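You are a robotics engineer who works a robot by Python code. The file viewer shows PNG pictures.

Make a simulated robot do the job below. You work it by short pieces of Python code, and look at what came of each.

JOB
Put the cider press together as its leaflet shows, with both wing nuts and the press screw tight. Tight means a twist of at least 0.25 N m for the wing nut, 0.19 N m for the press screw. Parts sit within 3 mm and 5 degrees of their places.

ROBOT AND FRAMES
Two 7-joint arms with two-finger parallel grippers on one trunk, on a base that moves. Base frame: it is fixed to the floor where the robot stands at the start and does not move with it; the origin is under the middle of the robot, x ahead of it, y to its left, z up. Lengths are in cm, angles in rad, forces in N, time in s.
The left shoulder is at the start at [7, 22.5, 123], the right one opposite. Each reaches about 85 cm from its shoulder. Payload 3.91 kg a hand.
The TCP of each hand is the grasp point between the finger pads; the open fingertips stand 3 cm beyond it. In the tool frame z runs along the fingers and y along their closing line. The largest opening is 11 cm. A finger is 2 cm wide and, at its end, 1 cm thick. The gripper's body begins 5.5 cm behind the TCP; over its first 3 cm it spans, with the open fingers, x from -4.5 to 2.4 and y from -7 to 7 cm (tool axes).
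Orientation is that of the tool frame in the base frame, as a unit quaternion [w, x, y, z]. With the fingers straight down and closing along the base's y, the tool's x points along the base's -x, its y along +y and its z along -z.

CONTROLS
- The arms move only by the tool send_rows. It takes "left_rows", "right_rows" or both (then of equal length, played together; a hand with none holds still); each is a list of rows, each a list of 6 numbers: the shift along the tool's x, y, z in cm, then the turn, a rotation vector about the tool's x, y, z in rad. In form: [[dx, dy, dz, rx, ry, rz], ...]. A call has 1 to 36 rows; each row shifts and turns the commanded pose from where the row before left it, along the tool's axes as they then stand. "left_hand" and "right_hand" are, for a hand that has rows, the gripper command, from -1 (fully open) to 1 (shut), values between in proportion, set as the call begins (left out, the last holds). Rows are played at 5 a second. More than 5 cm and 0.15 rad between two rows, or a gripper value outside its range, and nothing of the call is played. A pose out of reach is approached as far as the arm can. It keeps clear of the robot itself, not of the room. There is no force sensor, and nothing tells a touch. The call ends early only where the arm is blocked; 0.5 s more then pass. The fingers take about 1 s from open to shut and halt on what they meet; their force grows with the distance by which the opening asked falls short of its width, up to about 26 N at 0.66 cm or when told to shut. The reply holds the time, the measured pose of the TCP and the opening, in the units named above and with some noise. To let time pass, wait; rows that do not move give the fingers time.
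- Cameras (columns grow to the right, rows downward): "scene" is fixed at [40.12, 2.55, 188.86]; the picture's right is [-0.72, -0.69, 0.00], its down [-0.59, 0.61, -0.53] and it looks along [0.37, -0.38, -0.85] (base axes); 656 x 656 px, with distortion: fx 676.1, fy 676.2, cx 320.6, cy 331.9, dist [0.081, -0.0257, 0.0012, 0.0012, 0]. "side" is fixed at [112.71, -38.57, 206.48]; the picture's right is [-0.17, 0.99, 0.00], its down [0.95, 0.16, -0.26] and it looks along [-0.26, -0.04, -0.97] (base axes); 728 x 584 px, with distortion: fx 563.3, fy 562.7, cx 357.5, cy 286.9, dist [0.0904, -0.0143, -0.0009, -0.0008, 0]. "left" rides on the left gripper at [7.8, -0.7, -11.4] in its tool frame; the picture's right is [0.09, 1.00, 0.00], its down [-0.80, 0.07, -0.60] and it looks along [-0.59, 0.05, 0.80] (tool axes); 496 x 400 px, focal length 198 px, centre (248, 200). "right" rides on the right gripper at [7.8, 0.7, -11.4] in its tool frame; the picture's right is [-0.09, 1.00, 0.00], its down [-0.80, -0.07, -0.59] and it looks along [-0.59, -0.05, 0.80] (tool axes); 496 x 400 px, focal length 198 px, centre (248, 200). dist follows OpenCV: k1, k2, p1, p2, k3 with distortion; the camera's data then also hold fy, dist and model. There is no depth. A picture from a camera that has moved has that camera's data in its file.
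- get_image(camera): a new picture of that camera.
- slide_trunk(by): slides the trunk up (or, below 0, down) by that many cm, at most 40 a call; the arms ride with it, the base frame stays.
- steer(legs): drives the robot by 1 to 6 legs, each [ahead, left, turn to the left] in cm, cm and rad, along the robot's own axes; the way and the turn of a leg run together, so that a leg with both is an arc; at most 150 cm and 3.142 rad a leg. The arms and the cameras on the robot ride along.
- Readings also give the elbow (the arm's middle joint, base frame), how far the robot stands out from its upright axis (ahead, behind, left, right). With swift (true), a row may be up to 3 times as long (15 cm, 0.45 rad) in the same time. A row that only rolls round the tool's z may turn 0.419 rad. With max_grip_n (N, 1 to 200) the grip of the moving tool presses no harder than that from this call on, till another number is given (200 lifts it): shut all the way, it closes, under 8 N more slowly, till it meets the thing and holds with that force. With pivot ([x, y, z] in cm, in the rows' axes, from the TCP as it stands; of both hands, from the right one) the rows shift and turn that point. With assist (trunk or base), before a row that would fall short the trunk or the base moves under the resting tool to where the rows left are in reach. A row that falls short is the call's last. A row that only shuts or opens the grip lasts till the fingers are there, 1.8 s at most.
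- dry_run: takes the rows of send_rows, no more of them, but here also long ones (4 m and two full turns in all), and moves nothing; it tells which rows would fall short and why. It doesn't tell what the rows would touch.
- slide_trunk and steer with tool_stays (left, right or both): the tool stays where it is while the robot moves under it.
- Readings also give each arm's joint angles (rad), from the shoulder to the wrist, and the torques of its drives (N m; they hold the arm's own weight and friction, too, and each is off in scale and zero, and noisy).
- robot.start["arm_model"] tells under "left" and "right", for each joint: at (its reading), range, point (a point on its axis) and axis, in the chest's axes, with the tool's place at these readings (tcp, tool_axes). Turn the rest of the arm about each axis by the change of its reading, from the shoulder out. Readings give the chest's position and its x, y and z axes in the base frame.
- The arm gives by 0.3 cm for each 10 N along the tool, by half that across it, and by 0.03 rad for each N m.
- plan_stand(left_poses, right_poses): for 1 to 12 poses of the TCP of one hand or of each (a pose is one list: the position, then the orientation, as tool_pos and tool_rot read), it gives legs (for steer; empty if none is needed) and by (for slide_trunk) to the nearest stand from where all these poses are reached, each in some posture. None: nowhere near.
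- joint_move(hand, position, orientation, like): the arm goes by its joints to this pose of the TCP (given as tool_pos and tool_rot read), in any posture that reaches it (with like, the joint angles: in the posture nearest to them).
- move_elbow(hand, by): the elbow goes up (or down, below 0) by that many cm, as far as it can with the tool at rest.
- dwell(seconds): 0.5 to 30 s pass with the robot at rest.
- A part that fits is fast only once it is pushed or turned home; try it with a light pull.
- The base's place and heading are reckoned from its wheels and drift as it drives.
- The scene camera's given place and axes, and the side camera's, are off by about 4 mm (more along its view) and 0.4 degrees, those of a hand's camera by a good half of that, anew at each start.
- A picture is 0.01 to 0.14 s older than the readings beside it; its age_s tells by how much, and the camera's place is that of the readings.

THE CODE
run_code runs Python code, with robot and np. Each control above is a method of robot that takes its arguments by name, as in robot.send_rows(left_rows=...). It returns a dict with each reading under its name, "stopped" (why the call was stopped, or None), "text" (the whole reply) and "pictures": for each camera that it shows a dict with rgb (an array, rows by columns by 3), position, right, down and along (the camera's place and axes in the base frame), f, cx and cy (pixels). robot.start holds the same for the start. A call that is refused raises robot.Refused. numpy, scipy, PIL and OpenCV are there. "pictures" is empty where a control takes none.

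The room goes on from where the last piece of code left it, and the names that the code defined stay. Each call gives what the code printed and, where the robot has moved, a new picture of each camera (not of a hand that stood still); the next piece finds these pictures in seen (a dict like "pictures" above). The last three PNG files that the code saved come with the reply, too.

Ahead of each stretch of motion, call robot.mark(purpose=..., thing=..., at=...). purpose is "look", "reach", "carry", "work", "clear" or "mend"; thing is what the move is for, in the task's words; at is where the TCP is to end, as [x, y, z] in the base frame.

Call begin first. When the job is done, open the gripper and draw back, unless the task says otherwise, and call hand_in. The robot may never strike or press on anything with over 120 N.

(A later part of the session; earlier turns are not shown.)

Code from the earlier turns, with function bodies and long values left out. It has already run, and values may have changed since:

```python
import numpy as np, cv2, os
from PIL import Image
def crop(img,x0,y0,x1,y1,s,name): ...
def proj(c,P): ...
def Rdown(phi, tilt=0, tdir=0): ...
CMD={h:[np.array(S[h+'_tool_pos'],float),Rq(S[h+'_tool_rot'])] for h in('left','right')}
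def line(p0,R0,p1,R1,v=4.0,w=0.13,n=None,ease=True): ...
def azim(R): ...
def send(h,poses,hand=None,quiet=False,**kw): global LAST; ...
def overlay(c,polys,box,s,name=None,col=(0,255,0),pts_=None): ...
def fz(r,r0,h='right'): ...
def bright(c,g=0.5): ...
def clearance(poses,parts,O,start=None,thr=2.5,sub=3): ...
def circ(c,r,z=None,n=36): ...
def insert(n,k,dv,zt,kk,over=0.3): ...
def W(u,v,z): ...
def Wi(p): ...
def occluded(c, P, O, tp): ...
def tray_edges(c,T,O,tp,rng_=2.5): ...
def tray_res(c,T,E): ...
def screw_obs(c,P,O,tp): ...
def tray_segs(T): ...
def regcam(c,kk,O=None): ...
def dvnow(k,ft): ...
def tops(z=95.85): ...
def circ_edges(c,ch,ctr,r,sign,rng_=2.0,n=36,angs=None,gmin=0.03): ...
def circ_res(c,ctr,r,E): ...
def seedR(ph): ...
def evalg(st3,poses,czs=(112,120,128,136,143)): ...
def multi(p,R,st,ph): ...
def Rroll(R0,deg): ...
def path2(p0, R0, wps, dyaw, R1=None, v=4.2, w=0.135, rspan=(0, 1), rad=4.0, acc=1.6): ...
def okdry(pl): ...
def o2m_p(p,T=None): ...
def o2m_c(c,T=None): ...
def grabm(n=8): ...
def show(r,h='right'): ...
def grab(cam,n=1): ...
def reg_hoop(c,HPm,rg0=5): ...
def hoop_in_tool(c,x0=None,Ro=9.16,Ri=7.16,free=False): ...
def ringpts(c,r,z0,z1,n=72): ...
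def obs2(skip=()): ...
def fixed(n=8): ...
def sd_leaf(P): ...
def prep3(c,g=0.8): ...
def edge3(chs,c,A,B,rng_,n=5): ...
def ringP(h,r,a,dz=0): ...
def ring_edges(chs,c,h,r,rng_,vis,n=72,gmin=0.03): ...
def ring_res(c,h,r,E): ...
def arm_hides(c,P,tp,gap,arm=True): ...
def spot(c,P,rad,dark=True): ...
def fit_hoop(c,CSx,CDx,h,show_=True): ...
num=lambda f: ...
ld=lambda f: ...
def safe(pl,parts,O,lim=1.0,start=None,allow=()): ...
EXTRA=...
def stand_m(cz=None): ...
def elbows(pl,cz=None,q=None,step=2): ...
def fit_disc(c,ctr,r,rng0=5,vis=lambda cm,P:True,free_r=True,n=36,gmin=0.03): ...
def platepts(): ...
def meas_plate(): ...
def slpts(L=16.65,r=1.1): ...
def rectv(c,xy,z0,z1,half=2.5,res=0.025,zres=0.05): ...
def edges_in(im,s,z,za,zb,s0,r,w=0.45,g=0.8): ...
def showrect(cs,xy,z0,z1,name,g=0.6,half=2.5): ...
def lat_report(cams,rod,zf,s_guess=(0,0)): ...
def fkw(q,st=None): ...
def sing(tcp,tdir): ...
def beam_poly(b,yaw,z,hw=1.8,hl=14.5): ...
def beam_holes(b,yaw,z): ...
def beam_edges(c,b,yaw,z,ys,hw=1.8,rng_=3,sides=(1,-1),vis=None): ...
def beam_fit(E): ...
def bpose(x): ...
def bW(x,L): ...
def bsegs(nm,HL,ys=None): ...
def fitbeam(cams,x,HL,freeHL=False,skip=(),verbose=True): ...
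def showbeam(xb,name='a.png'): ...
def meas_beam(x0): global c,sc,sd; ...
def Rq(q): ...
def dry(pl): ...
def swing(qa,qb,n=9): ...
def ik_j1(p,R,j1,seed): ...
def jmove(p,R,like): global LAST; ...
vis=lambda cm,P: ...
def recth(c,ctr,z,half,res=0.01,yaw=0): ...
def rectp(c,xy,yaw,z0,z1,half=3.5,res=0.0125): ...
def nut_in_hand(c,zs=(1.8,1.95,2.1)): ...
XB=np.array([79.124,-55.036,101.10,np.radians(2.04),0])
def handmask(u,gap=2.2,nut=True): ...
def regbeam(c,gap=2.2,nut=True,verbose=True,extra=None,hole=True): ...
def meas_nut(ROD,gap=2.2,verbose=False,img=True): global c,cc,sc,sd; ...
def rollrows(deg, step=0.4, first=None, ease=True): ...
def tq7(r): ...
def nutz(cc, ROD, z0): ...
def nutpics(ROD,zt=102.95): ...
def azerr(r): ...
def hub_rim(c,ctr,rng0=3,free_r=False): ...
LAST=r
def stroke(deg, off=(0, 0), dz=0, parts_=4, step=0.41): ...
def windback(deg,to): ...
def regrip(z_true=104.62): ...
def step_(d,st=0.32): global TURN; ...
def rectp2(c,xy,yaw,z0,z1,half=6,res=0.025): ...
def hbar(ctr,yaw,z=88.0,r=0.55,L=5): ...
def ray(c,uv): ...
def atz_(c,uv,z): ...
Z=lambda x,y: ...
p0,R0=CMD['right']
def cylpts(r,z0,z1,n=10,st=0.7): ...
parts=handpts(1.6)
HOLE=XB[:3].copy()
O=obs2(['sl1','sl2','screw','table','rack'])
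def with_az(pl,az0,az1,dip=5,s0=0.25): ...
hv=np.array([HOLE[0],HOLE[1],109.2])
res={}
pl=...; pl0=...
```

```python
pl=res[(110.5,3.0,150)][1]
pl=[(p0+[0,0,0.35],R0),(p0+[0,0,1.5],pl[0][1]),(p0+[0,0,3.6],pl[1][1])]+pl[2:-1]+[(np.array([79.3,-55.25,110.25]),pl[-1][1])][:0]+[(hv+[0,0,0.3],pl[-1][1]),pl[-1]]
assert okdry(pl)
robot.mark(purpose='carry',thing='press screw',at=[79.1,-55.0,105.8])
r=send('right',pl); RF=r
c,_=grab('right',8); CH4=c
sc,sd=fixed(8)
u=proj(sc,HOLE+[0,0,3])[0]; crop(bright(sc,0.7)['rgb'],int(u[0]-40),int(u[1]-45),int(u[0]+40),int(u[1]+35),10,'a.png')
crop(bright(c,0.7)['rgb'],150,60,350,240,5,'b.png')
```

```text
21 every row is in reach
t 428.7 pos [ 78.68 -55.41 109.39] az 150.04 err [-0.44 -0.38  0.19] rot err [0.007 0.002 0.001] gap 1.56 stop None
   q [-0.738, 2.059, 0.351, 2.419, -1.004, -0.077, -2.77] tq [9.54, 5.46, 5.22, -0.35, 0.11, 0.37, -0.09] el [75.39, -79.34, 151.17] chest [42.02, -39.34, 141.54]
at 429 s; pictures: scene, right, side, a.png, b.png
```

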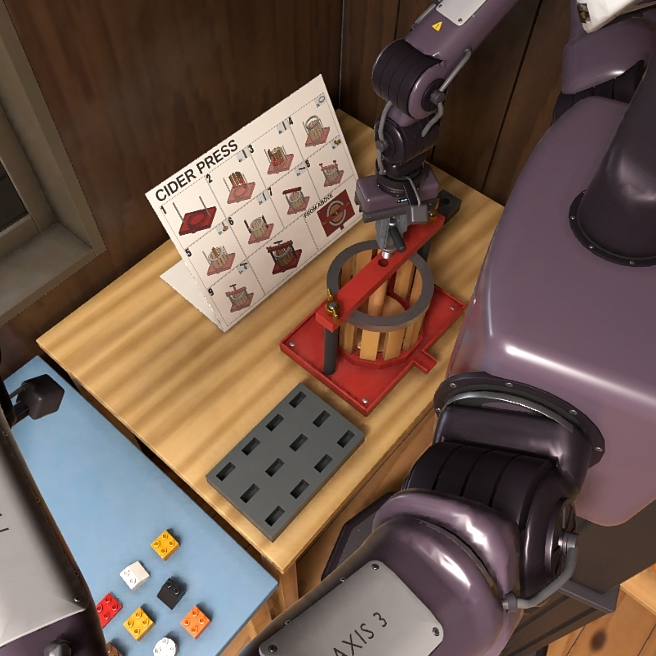

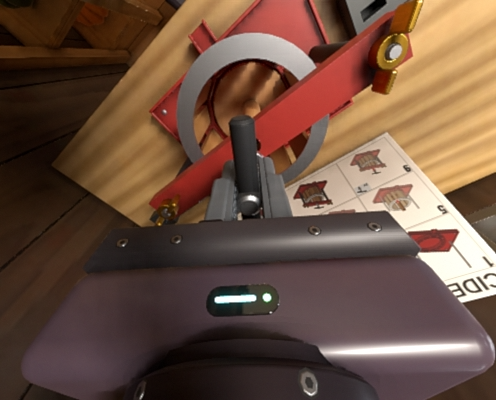

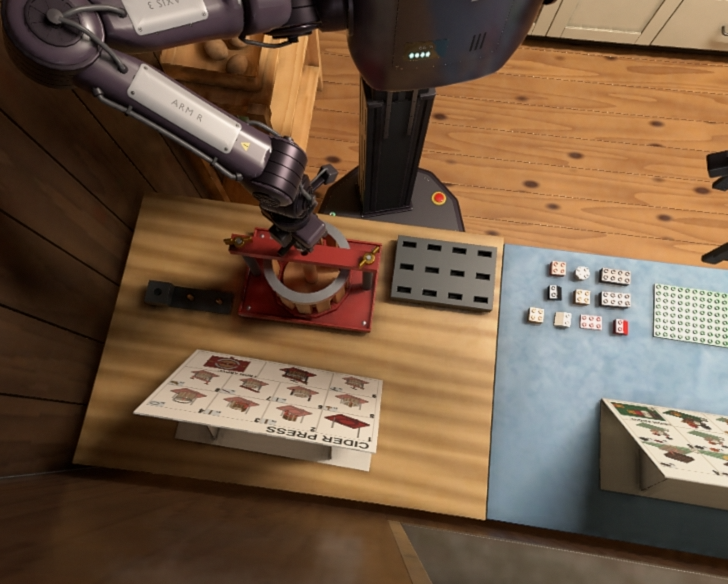

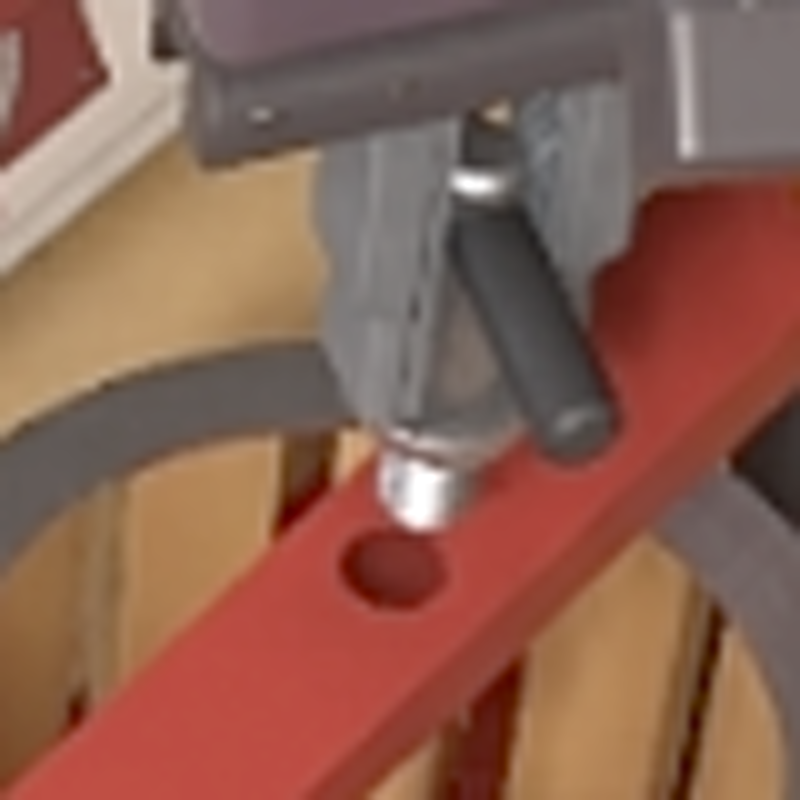

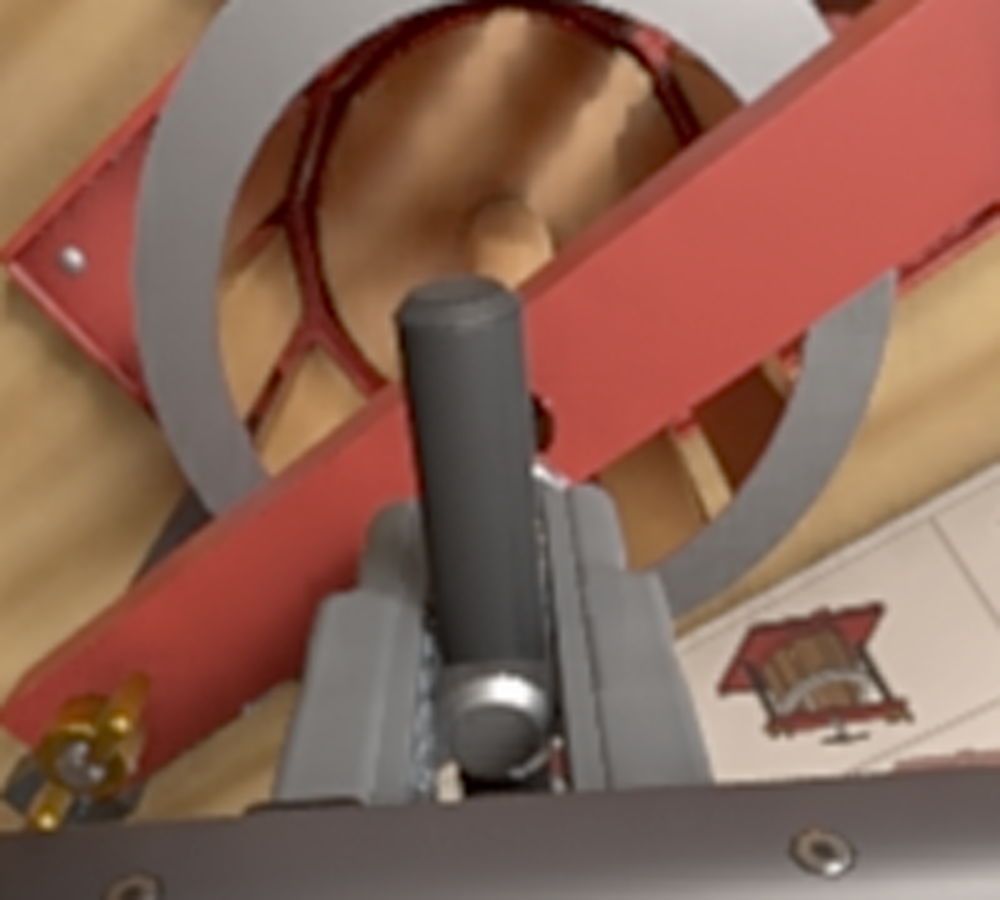

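```python
def hmask(cc,m_):
    u=proj(cc,m_)[0]; 
    if 226<u[0]<262 and 111<u[1]<215: return True
    if 222<u[0]<272 and 150<u[1]<215: return True
    # wing nuts and rods
    v_=m_-cc['position']; ray_=cc['position']+v_*np.linspace(0.5,1.0,40)[:,None]
    return min(EXTRA['nutL'](ray_).min(),EXTRA['nutR'](ray_).min())<0.3
def meas_scr(c,verbose=True):
    cc,p,R=regbeam(c,gap=1.56,nut=False,verbose=verbose,extra=hmask,hole=False)
    return cc,p,R
cc,p,R=meas_scr(CH4)
print(p,azim(R),R[:,2],'tip-hole',p+R@[0,0,6.5]-HOLE)
top=bW(XB,[(1.8,14.75,0),(1.8,-14.75,0),(-1.8,-14.75,0),(-1.8,14.75,0)])
top=np.vstack([np.linspace(top[i],top[(i+1)%4],40) for i in range(4)])
def tring(p,R,z,r,x=0,y=0,n=30):
    a=np.linspace(0,2*np.pi,n,endpoint=False); return p+np.c_[x+r*np.cos(a),y+r*np.sin(a),np.full(n,z)]@R.T
overlay(bright(cc,0.7),[top,circ(HOLE,0.85,101.1,30),tring(p,R,-1.68,0.55),tring(p,R,3.72,1.42)],(130,0,430,240),4,'a.png')
u=proj(sc,HOLE+[0,0,3])[0]
overlay(bright(sc,0.7),[top,circ(HOLE,0.85,101.1,30),tring(p,R,-1.68,0.55),tring(p,R,4.17,1.42),tring(p,R,6.3,0.75)],(u[0]-25,u[1]-35,u[0]+25,u[1]+25),16,'b.png')
crop(bright(sc,0.8)['rgb'],int(u[0]-25),int(u[1]-35),int(u[0]+25),int(u[1]+25),16,'c.png')
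```

```text
{'T1': (12, -0.12), 'B-1': (22, 0.05), 'T-1': (18, 0.07), 'hoop': (28, 0.03)} screws 1 d [ 0.138 -0.164  0.014 -0.001  0.001  0.   ]
[ 78.949 -55.437 109.432] 150.23322764864196 [ 0.     0.004 -1.   ] tip-hole [-0.174 -0.376  1.832]
at 429 s; pictures: a.png, b.png, c.png
```

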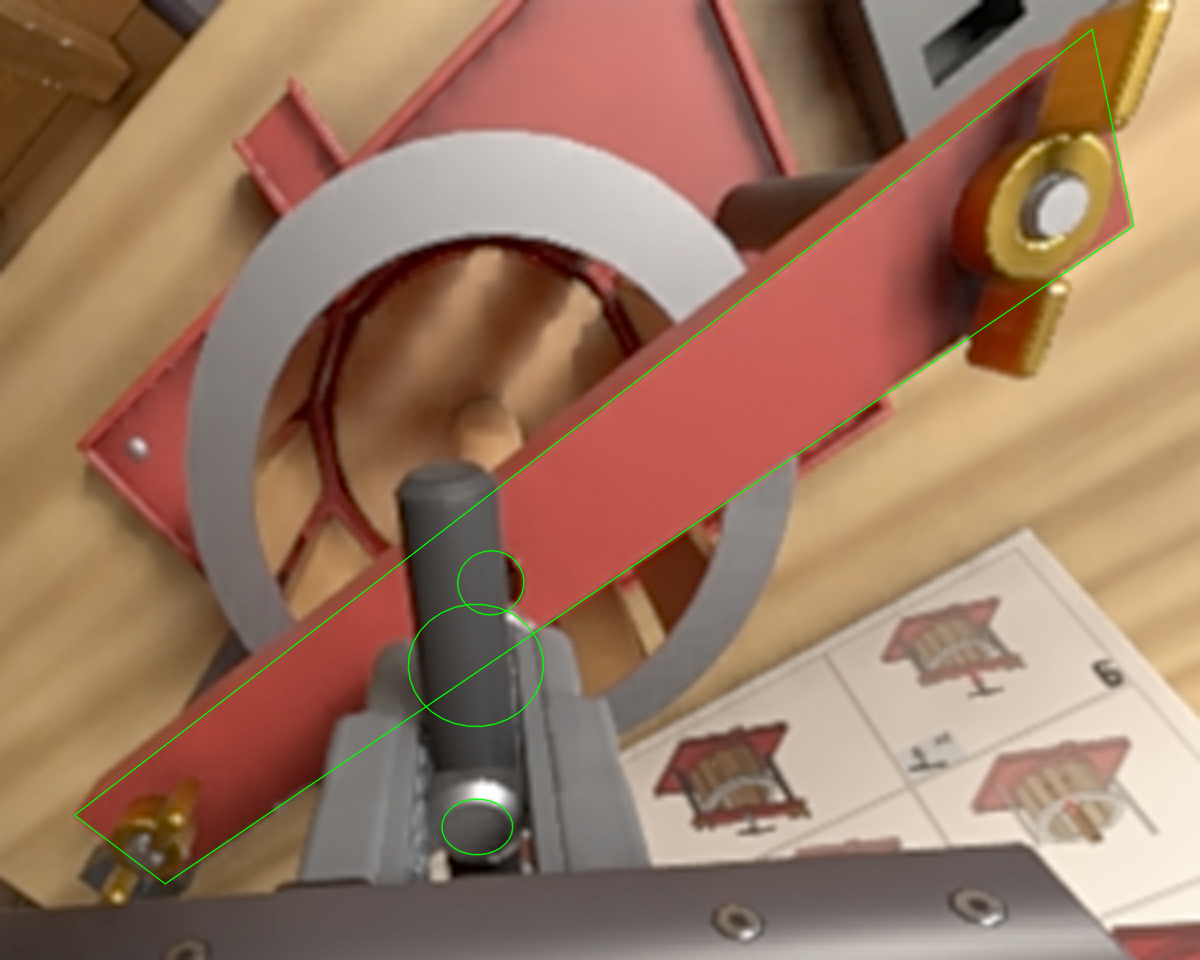

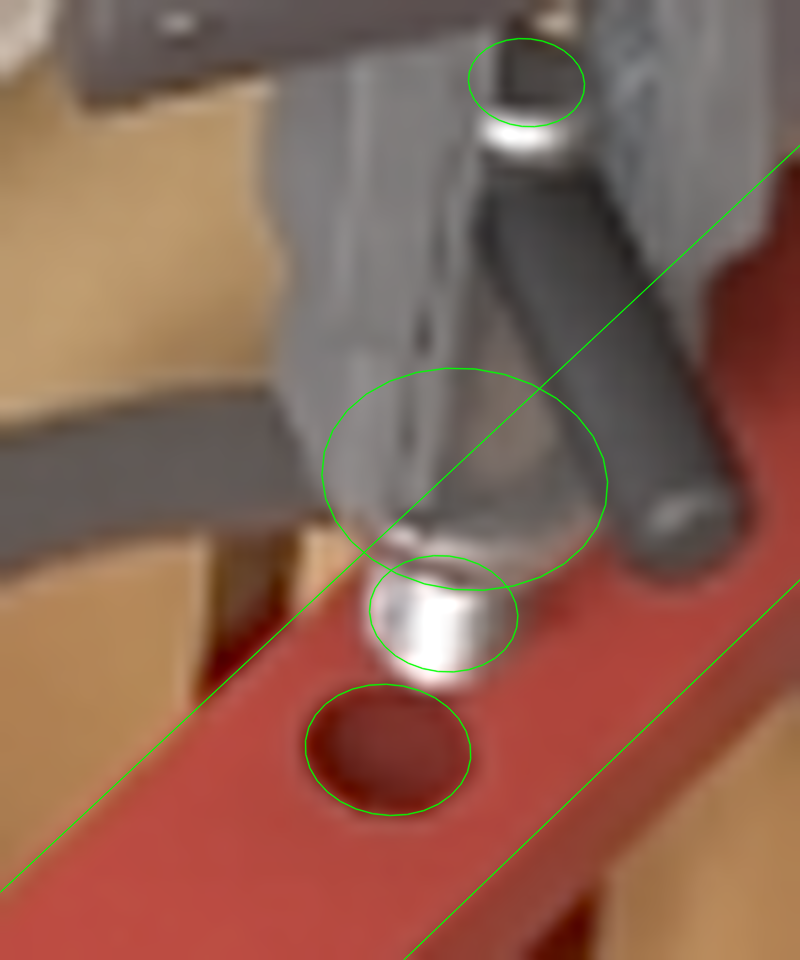

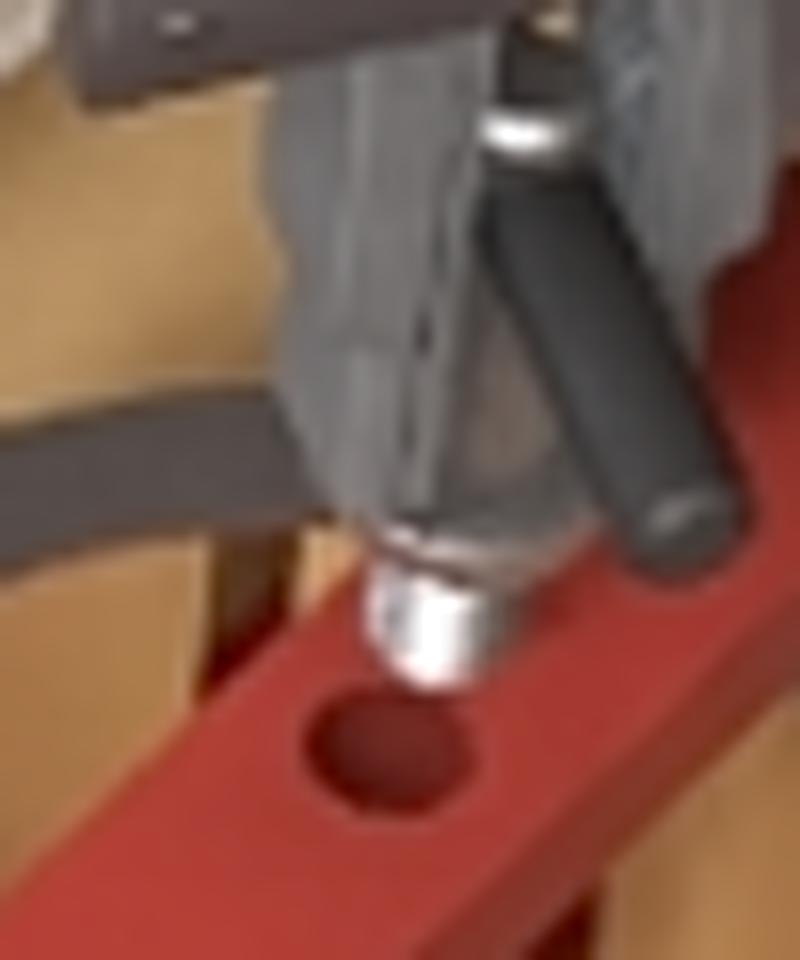

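```python
TIP=np.array([0,0,6.5])
e=p+R@TIP-HOLE
p0,R0=CMD['right']; tg=p0+np.array([-e[0],-e[1],-(e[2]-0.35)])
pl=line(p0,R0,tg,R0,n=3); assert okdry(pl)
r=send('right',pl); RF=r
def look_scr():
    global c,cc,sc,sd,p,R
    c,_=grab('right',8); cc,p,R=meas_scr(c); e=p+R@TIP-HOLE
    print('tcp',np.round(p,3),'az %.1f'%azim(R),'axis',np.round(R[:,2],4),'tip-hole',np.round(e,3))
    sc,sd=fixed(8); u=proj(sc,HOLE+[0,0,2])[0]
    a=overlay(bright(sc,0.8),[circ(HOLE,0.85,101.1,30),tring(p,R,-1.68,0.55),tring(p,R,4.1,1.42),tring(p,R,6.5,0.8)],(u[0]-20,u[1]-35,u[0]+20,u[1]+20),16)
    b=overlay(bright(sc,0.8),[],(u[0]-20,u[1]-35,u[0]+20,u[1]+20),16)
    Image.fromarray(np.hstack([a,b])).save('a.png'); return e
e=look_scr()
```

```text
3 every row is in reach
t 429.8 pos [ 79.05 -54.84 107.88] az 150.04 err [-0.25 -0.18  0.16] rot err [0.006 0.    0.001] gap 1.56 stop None
   q [-0.824, 2.108, 0.374, 2.384, -0.946, -0.105, -2.761] tq [10.52, 4.71, 4.81, 0.41, 0.08, 0.24, -0.05] el [76.26, -77.8, 151.44] chest [42.04, -39.31, 141.54]
{'T1': (13, 0.02), 'B-1': (22, -0.04), 'T-1': (19, 0.01), 'hoop': (28, -0.03)} screws 1 d [ 0.033 -0.01   0.054 -0.001  0.     0.001]
tcp [ 79.295 -54.877 108.007] az 150.2 axis [ 0.001  0.002 -1.   ] tip-hole [0.174 0.174 0.407]
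at 430 s; pictures: scene, right, side, a.png
```

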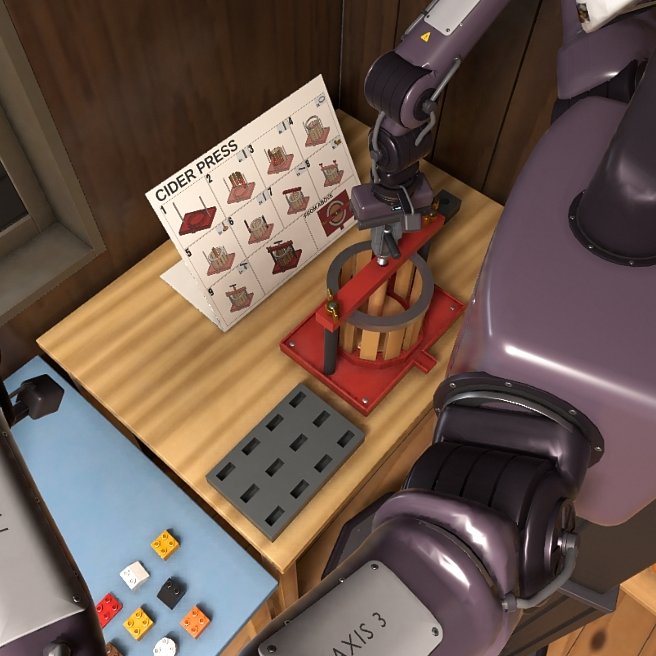

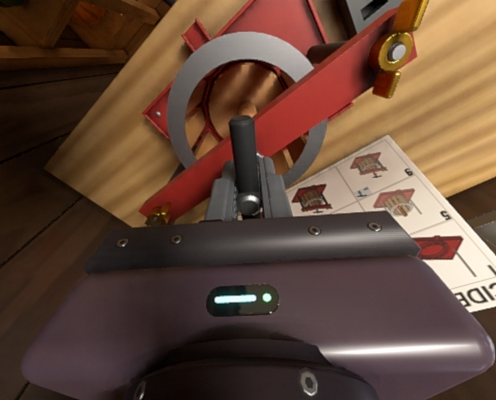

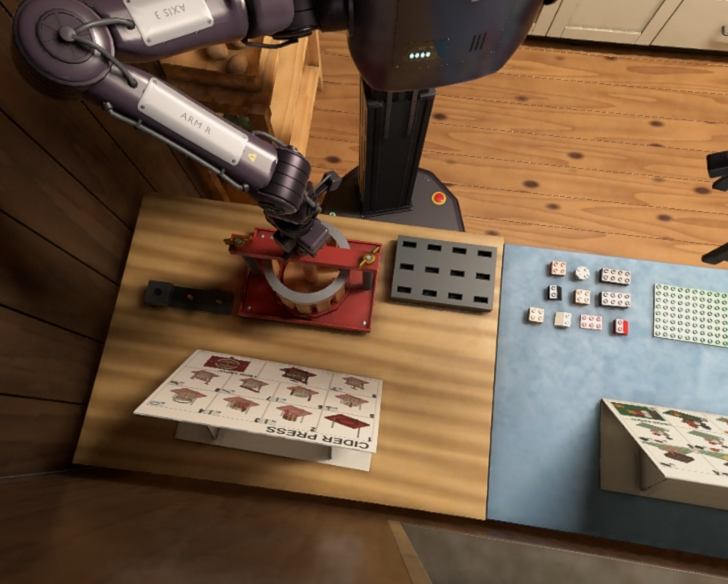

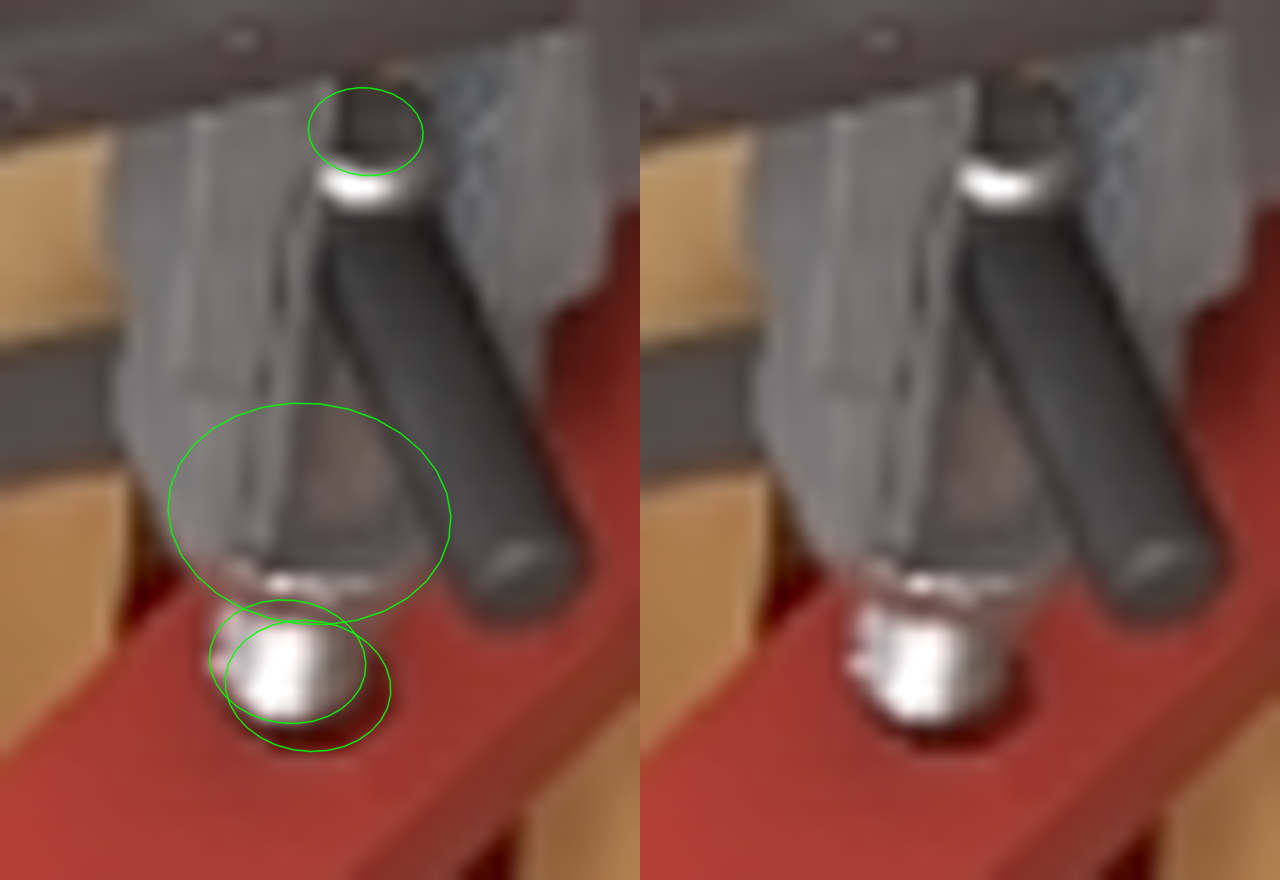

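```python
p0,R0=CMD['right']; tg=p0+np.array([-e[0],-e[1],-(e[2]-0.15)])
r=send('right',[(tg,R0)]); print('fz',fz(r,RF)); RF=r
e=look_scr()
```

```text
t 430.2 pos [ 78.93 -55.14 107.65] az 150.04 err [-0.2  -0.31  0.19] rot err [0.007 0.002 0.001] gap 1.56 stop None
   q [-0.831, 2.105, 0.367, 2.384, -0.941, -0.115, -2.77] tq [10.45, 4.62, 4.59, -0.35, 0.06, 0.24, -0.07] el [76.11, -78.18, 150.76] chest [42.03, -39.34, 141.54]
fz 1.1
{'T1': (11, -0.04), 'B-1': (21, -0.01), 'T-1': (16, 0.04), 'hoop': (28, 0.02)} screws 1 d [ 0.155  0.029  0.021 -0.001  0.001 -0.   ]
tcp [ 79.124 -55.046 107.674] az 150.2 axis [-0.     0.002 -1.   ] tip-hole [-0.001  0.004  0.074]
at 430 s; pictures: scene, right, side, a.png
```

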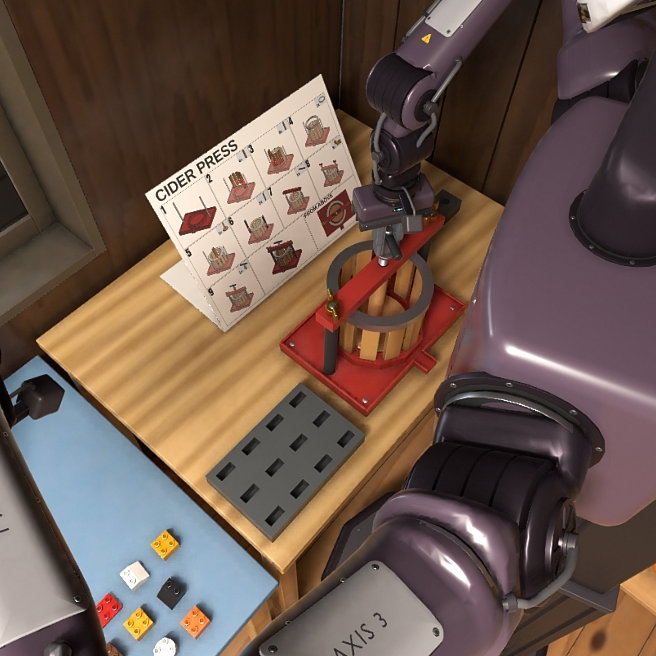

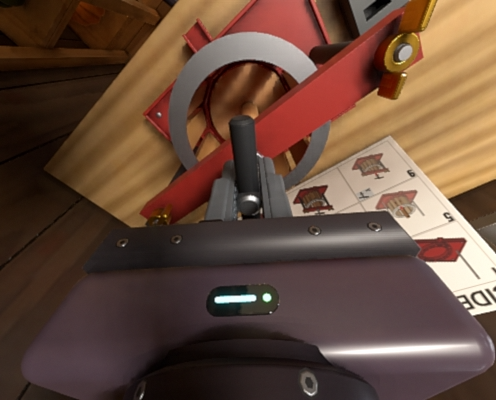

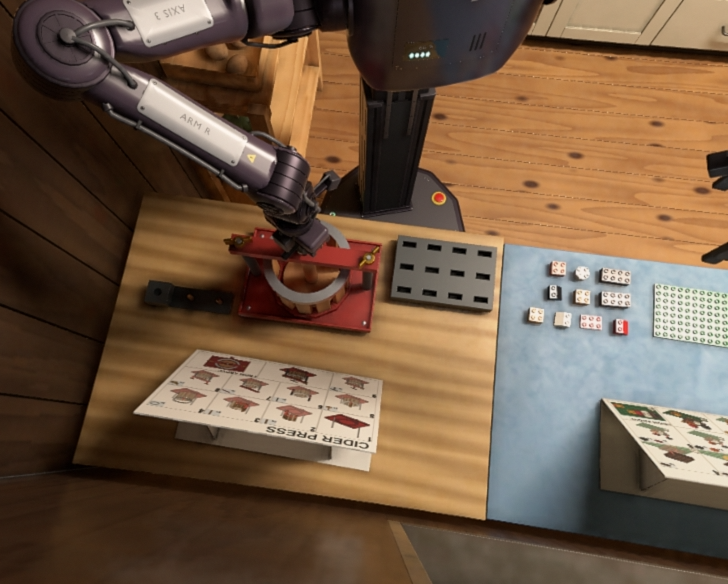

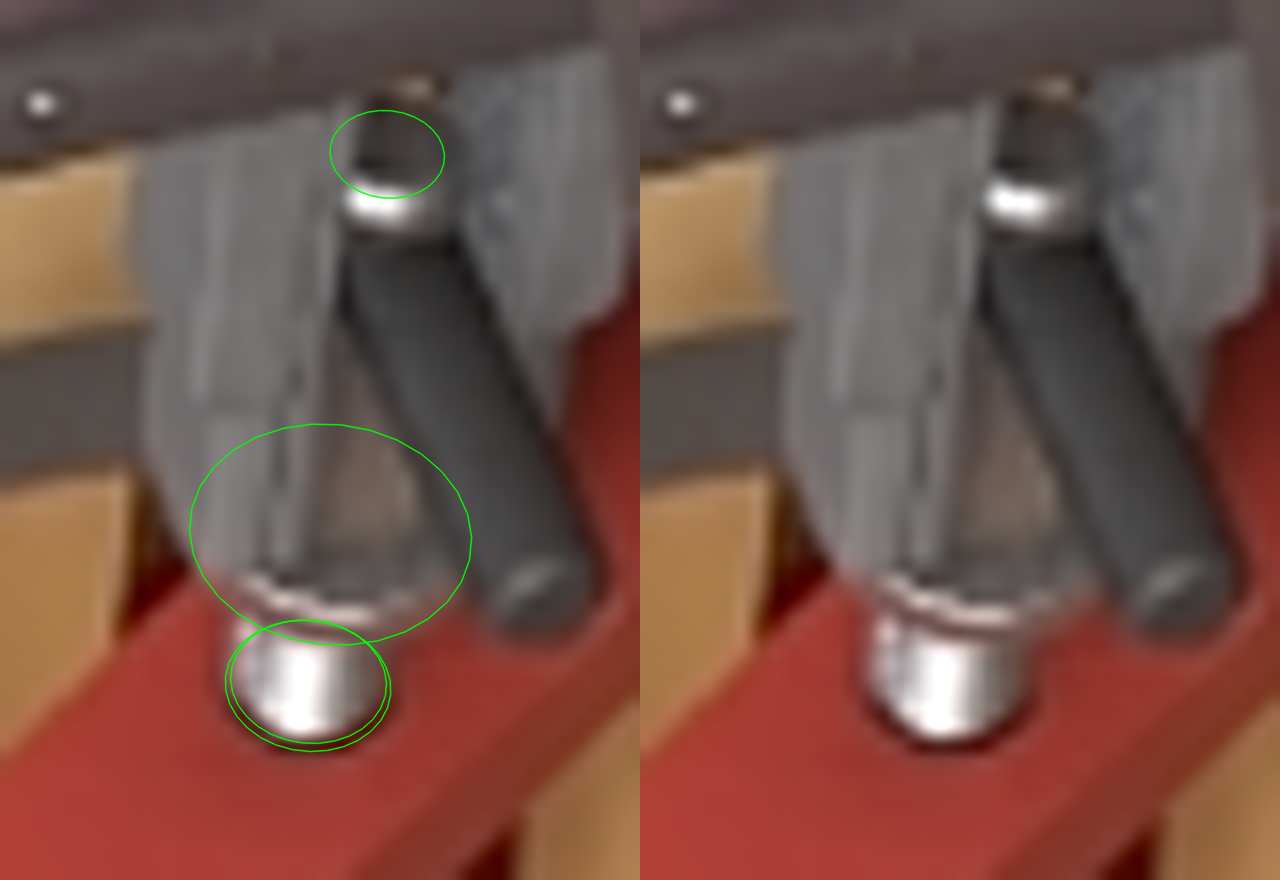

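```python
Z0=CMD['right'][0][2]
for dz in (0.55,0.45,0.35,0.3,0.25,0.25):
    p0,R0=CMD['right']
    r=send('right',[(p0-[0,0,dz],R0)],quiet=True); f=fz(r,RF)
    print('depth cmd %.2f'%(Z0-CMD['right'][0][2]),'z',r['right_tool_pos'][2],'fz',f,'tq7',tq7(r),r['right_joint torques'])
    if f>5.5: break
e=look_scr()
```

```text
depth cmd 0.55 z 107.17 fz 3.7 tq7 -0.09 [9.24, 4.02, 4.08, 0.89, 0.33, 0.79, -0.09]
depth cmd 1.00 z 107.17 fz 21.3 tq7 -0.02 [4.32, 3.6, 1.51, 0.81, 1.08, 0.62, -0.02]
{'T1': (8, 0.06), 'B-1': (21, -0.07), 'T-1': (18, 0.04), 'hoop': (28, 0.01)} screws 1 d [ 0.061 -0.151  0.068 -0.    -0.     0.   ]
tcp [ 79.15  -55.07  107.339] az 150.2 axis [ 0.001  0.001 -1.   ] tip-hole [ 0.029 -0.028 -0.261]
at 431 s; pictures: scene, right, side, a.png
```

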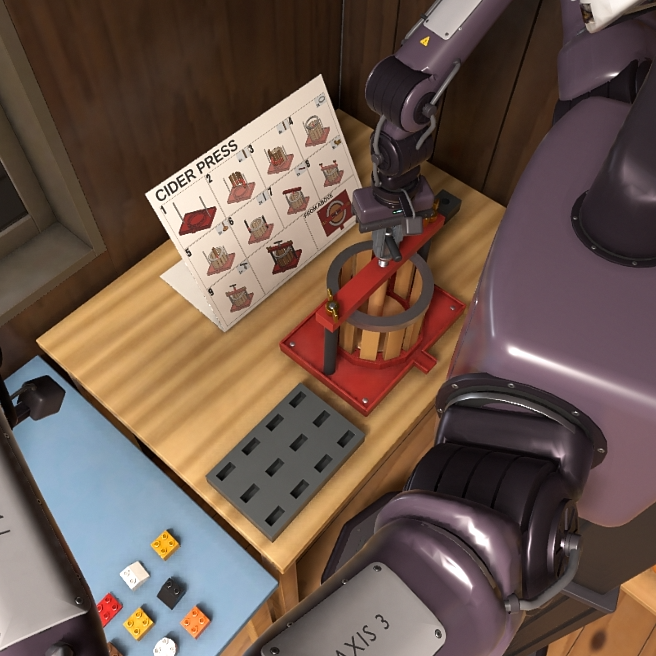

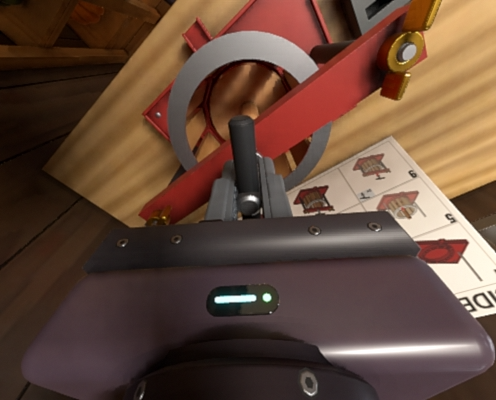

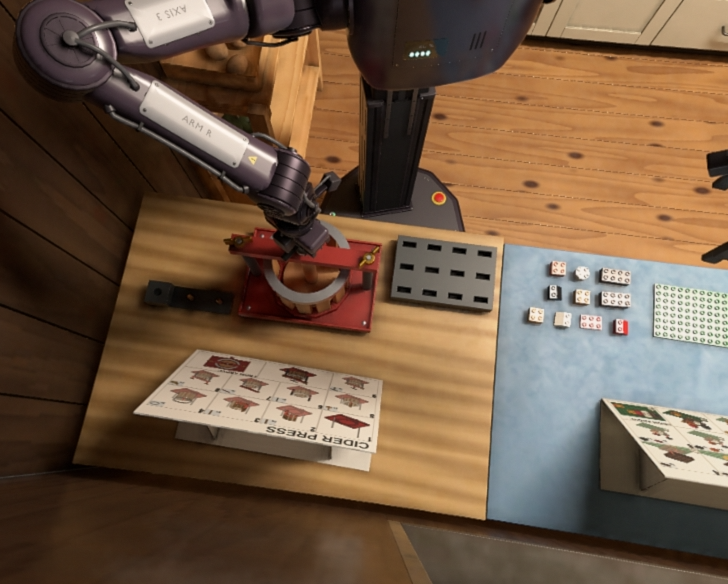

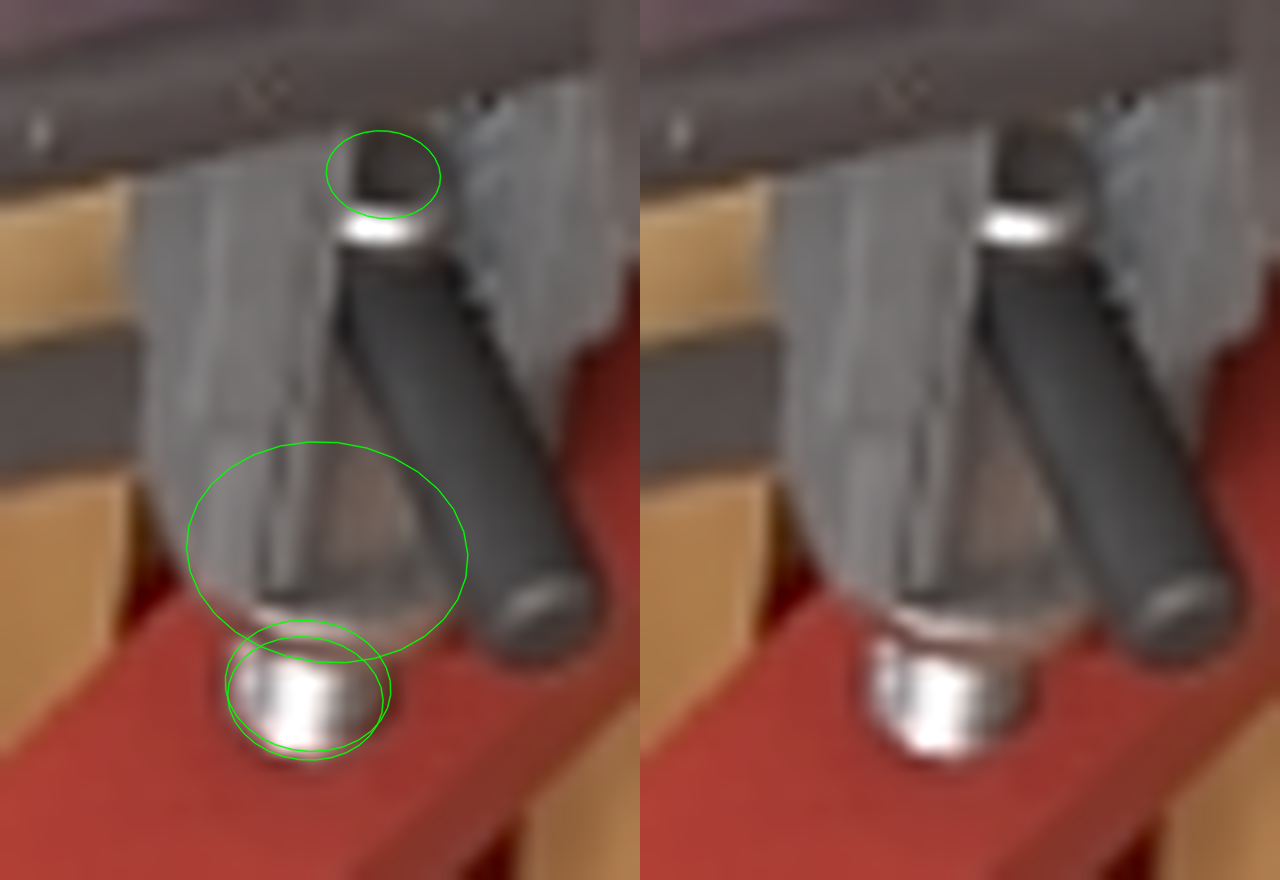

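```python
robot.mark(purpose='work',thing='press screw',at=[79.1,-55.0,105.2])
TURN=0
pl=rollrows(120,0.35,first=np.array([0,0,0.25])); assert okdry(pl)
r=send('right',pl); TURN+=120
print('fz',fz(r,RF),'tq7',tq7(r),'azerr',azerr(r))
e=look_scr()
```

```text
8 every row is in reach
t 433.2 pos [ 79.04 -55.07 107.01] az 30.22 err [-0.09 -0.23  0.3 ] rot err [ 0.001 -0.004  0.004] gap 1.56 stop None
   q [-0.93, 2.039, 0.476, 2.37, -1.016, -0.155, -0.691] tq [6.81, 3.58, 3.74, 1.98, 0.68, 0.77, -0.03] el [76.25, -79.22, 148.82] chest [42.02, -39.44, 141.58]
fz 9.1 tq7 -0.03 azerr 0.22
{'B1': (26, 0.08), 'T1': (19, 0.21), 'T-1': (13, -0.3), 'hoop': (26, -0.15)} screws 1 d [ 0.135  0.128  0.043 -0.001  0.004  0.005]
tcp [ 79.123 -55.089 107.172] az 30.5 axis [-0.003 -0.001 -1.   ] tip-hole [-0.021 -0.058 -0.428]
at 433 s; pictures: scene, right, side, a.png
```

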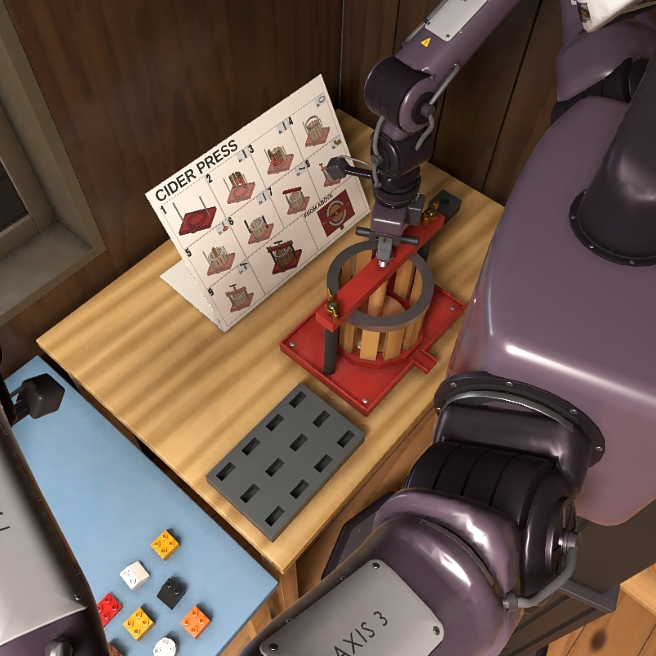

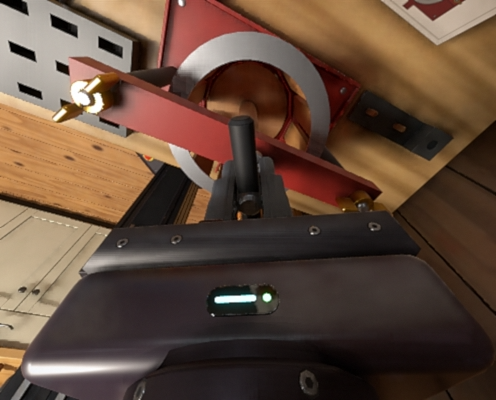

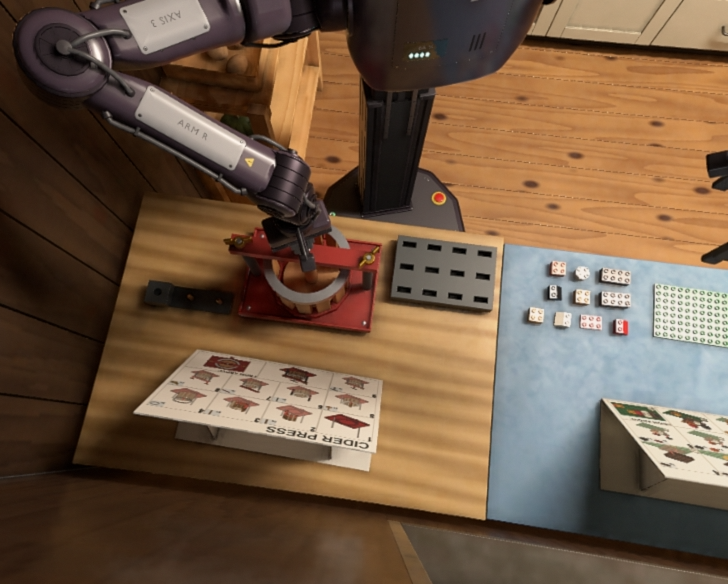

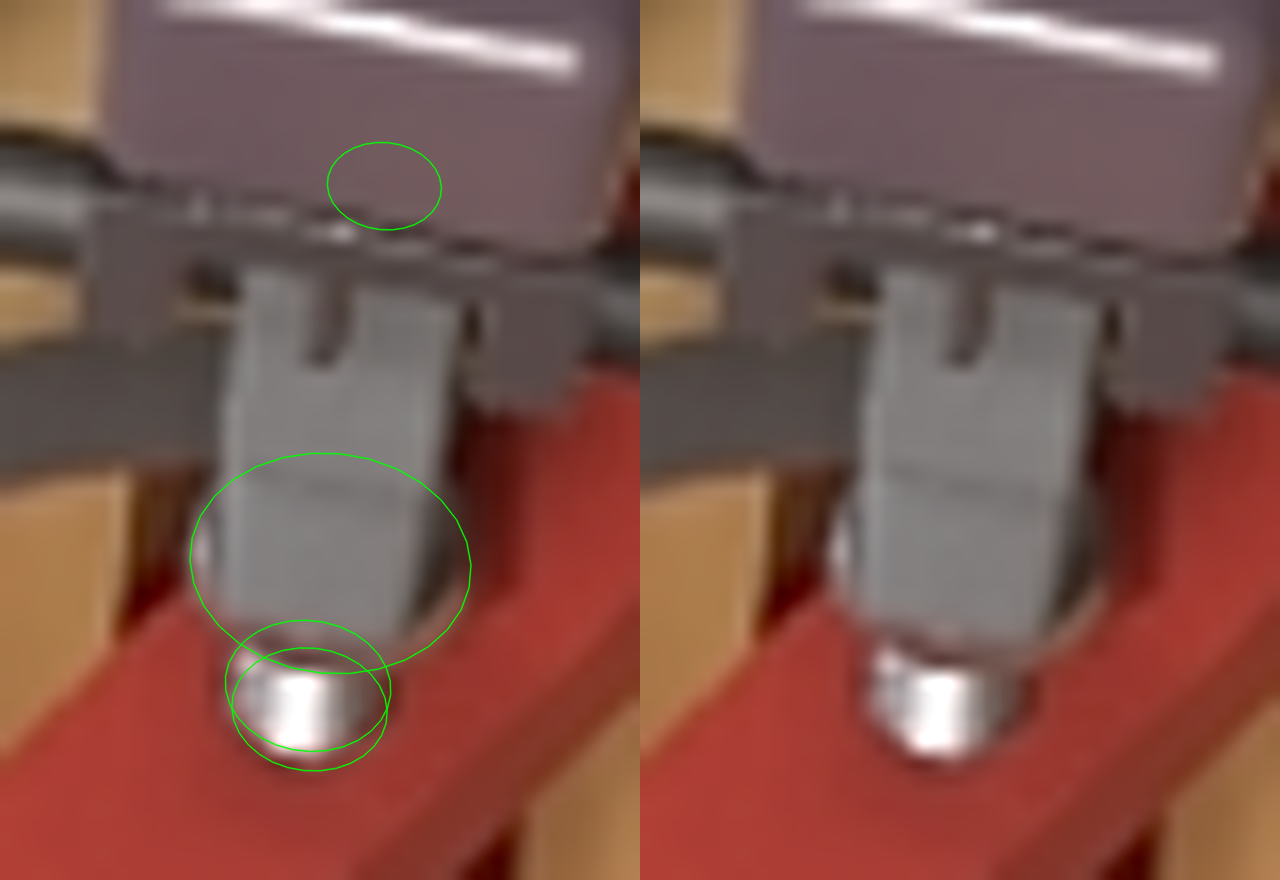

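```python
al=LAST["right joints allow a turn about the tool's z of"]; print(al)
d=int(np.degrees(2.99-LAST['right_joint angles'][6]))-2; print(d)
pl=rollrows(d,0.41); assert okdry(pl)
r=send('right',pl); TURN+=d
print(TURN,'fz',fz(r,RF),'tq7',tq7(r),'azerr',azerr(r))
e=look_scr()
crop(bright(c,0.7)['rgb'],185,80,315,240,6,'b.png')
```

```text
[3.665, -2.443]
208
10 every row is in reach
t 435.5 pos [ 79.05 -55.1  106.8 ] az 182.11 err [-0.08 -0.26  0.09] rot err [-0.     0.002  0.002] gap 1.56 stop None
   q [-0.976, 2.014, 0.518, 2.36, -1.038, -0.164, 2.923] tq [10.16, 4.19, 5.59, -0.23, -0.25, 0.14, -0.1] el [76.57, -79.26, 148.05] chest [41.88, -39.35, 141.56]
328 fz -1.7 tq7 -0.1 azerr 0.11
{'T1': (14, 0.25), 'B-1': (26, -0.15), 'T-1': (22, 0.03), 'hoop': (24, -0.25)} screws 2 d [ 0.201 -0.019  0.098  0.     0.001  0.003]
tcp [ 79.142 -55.045 107.018] az 182.5 axis [ 0.    -0.001 -1.   ] tip-hole [ 0.019 -0.018 -0.582]
at 435 s; pictures: scene, right, side, a.png, b.png
```

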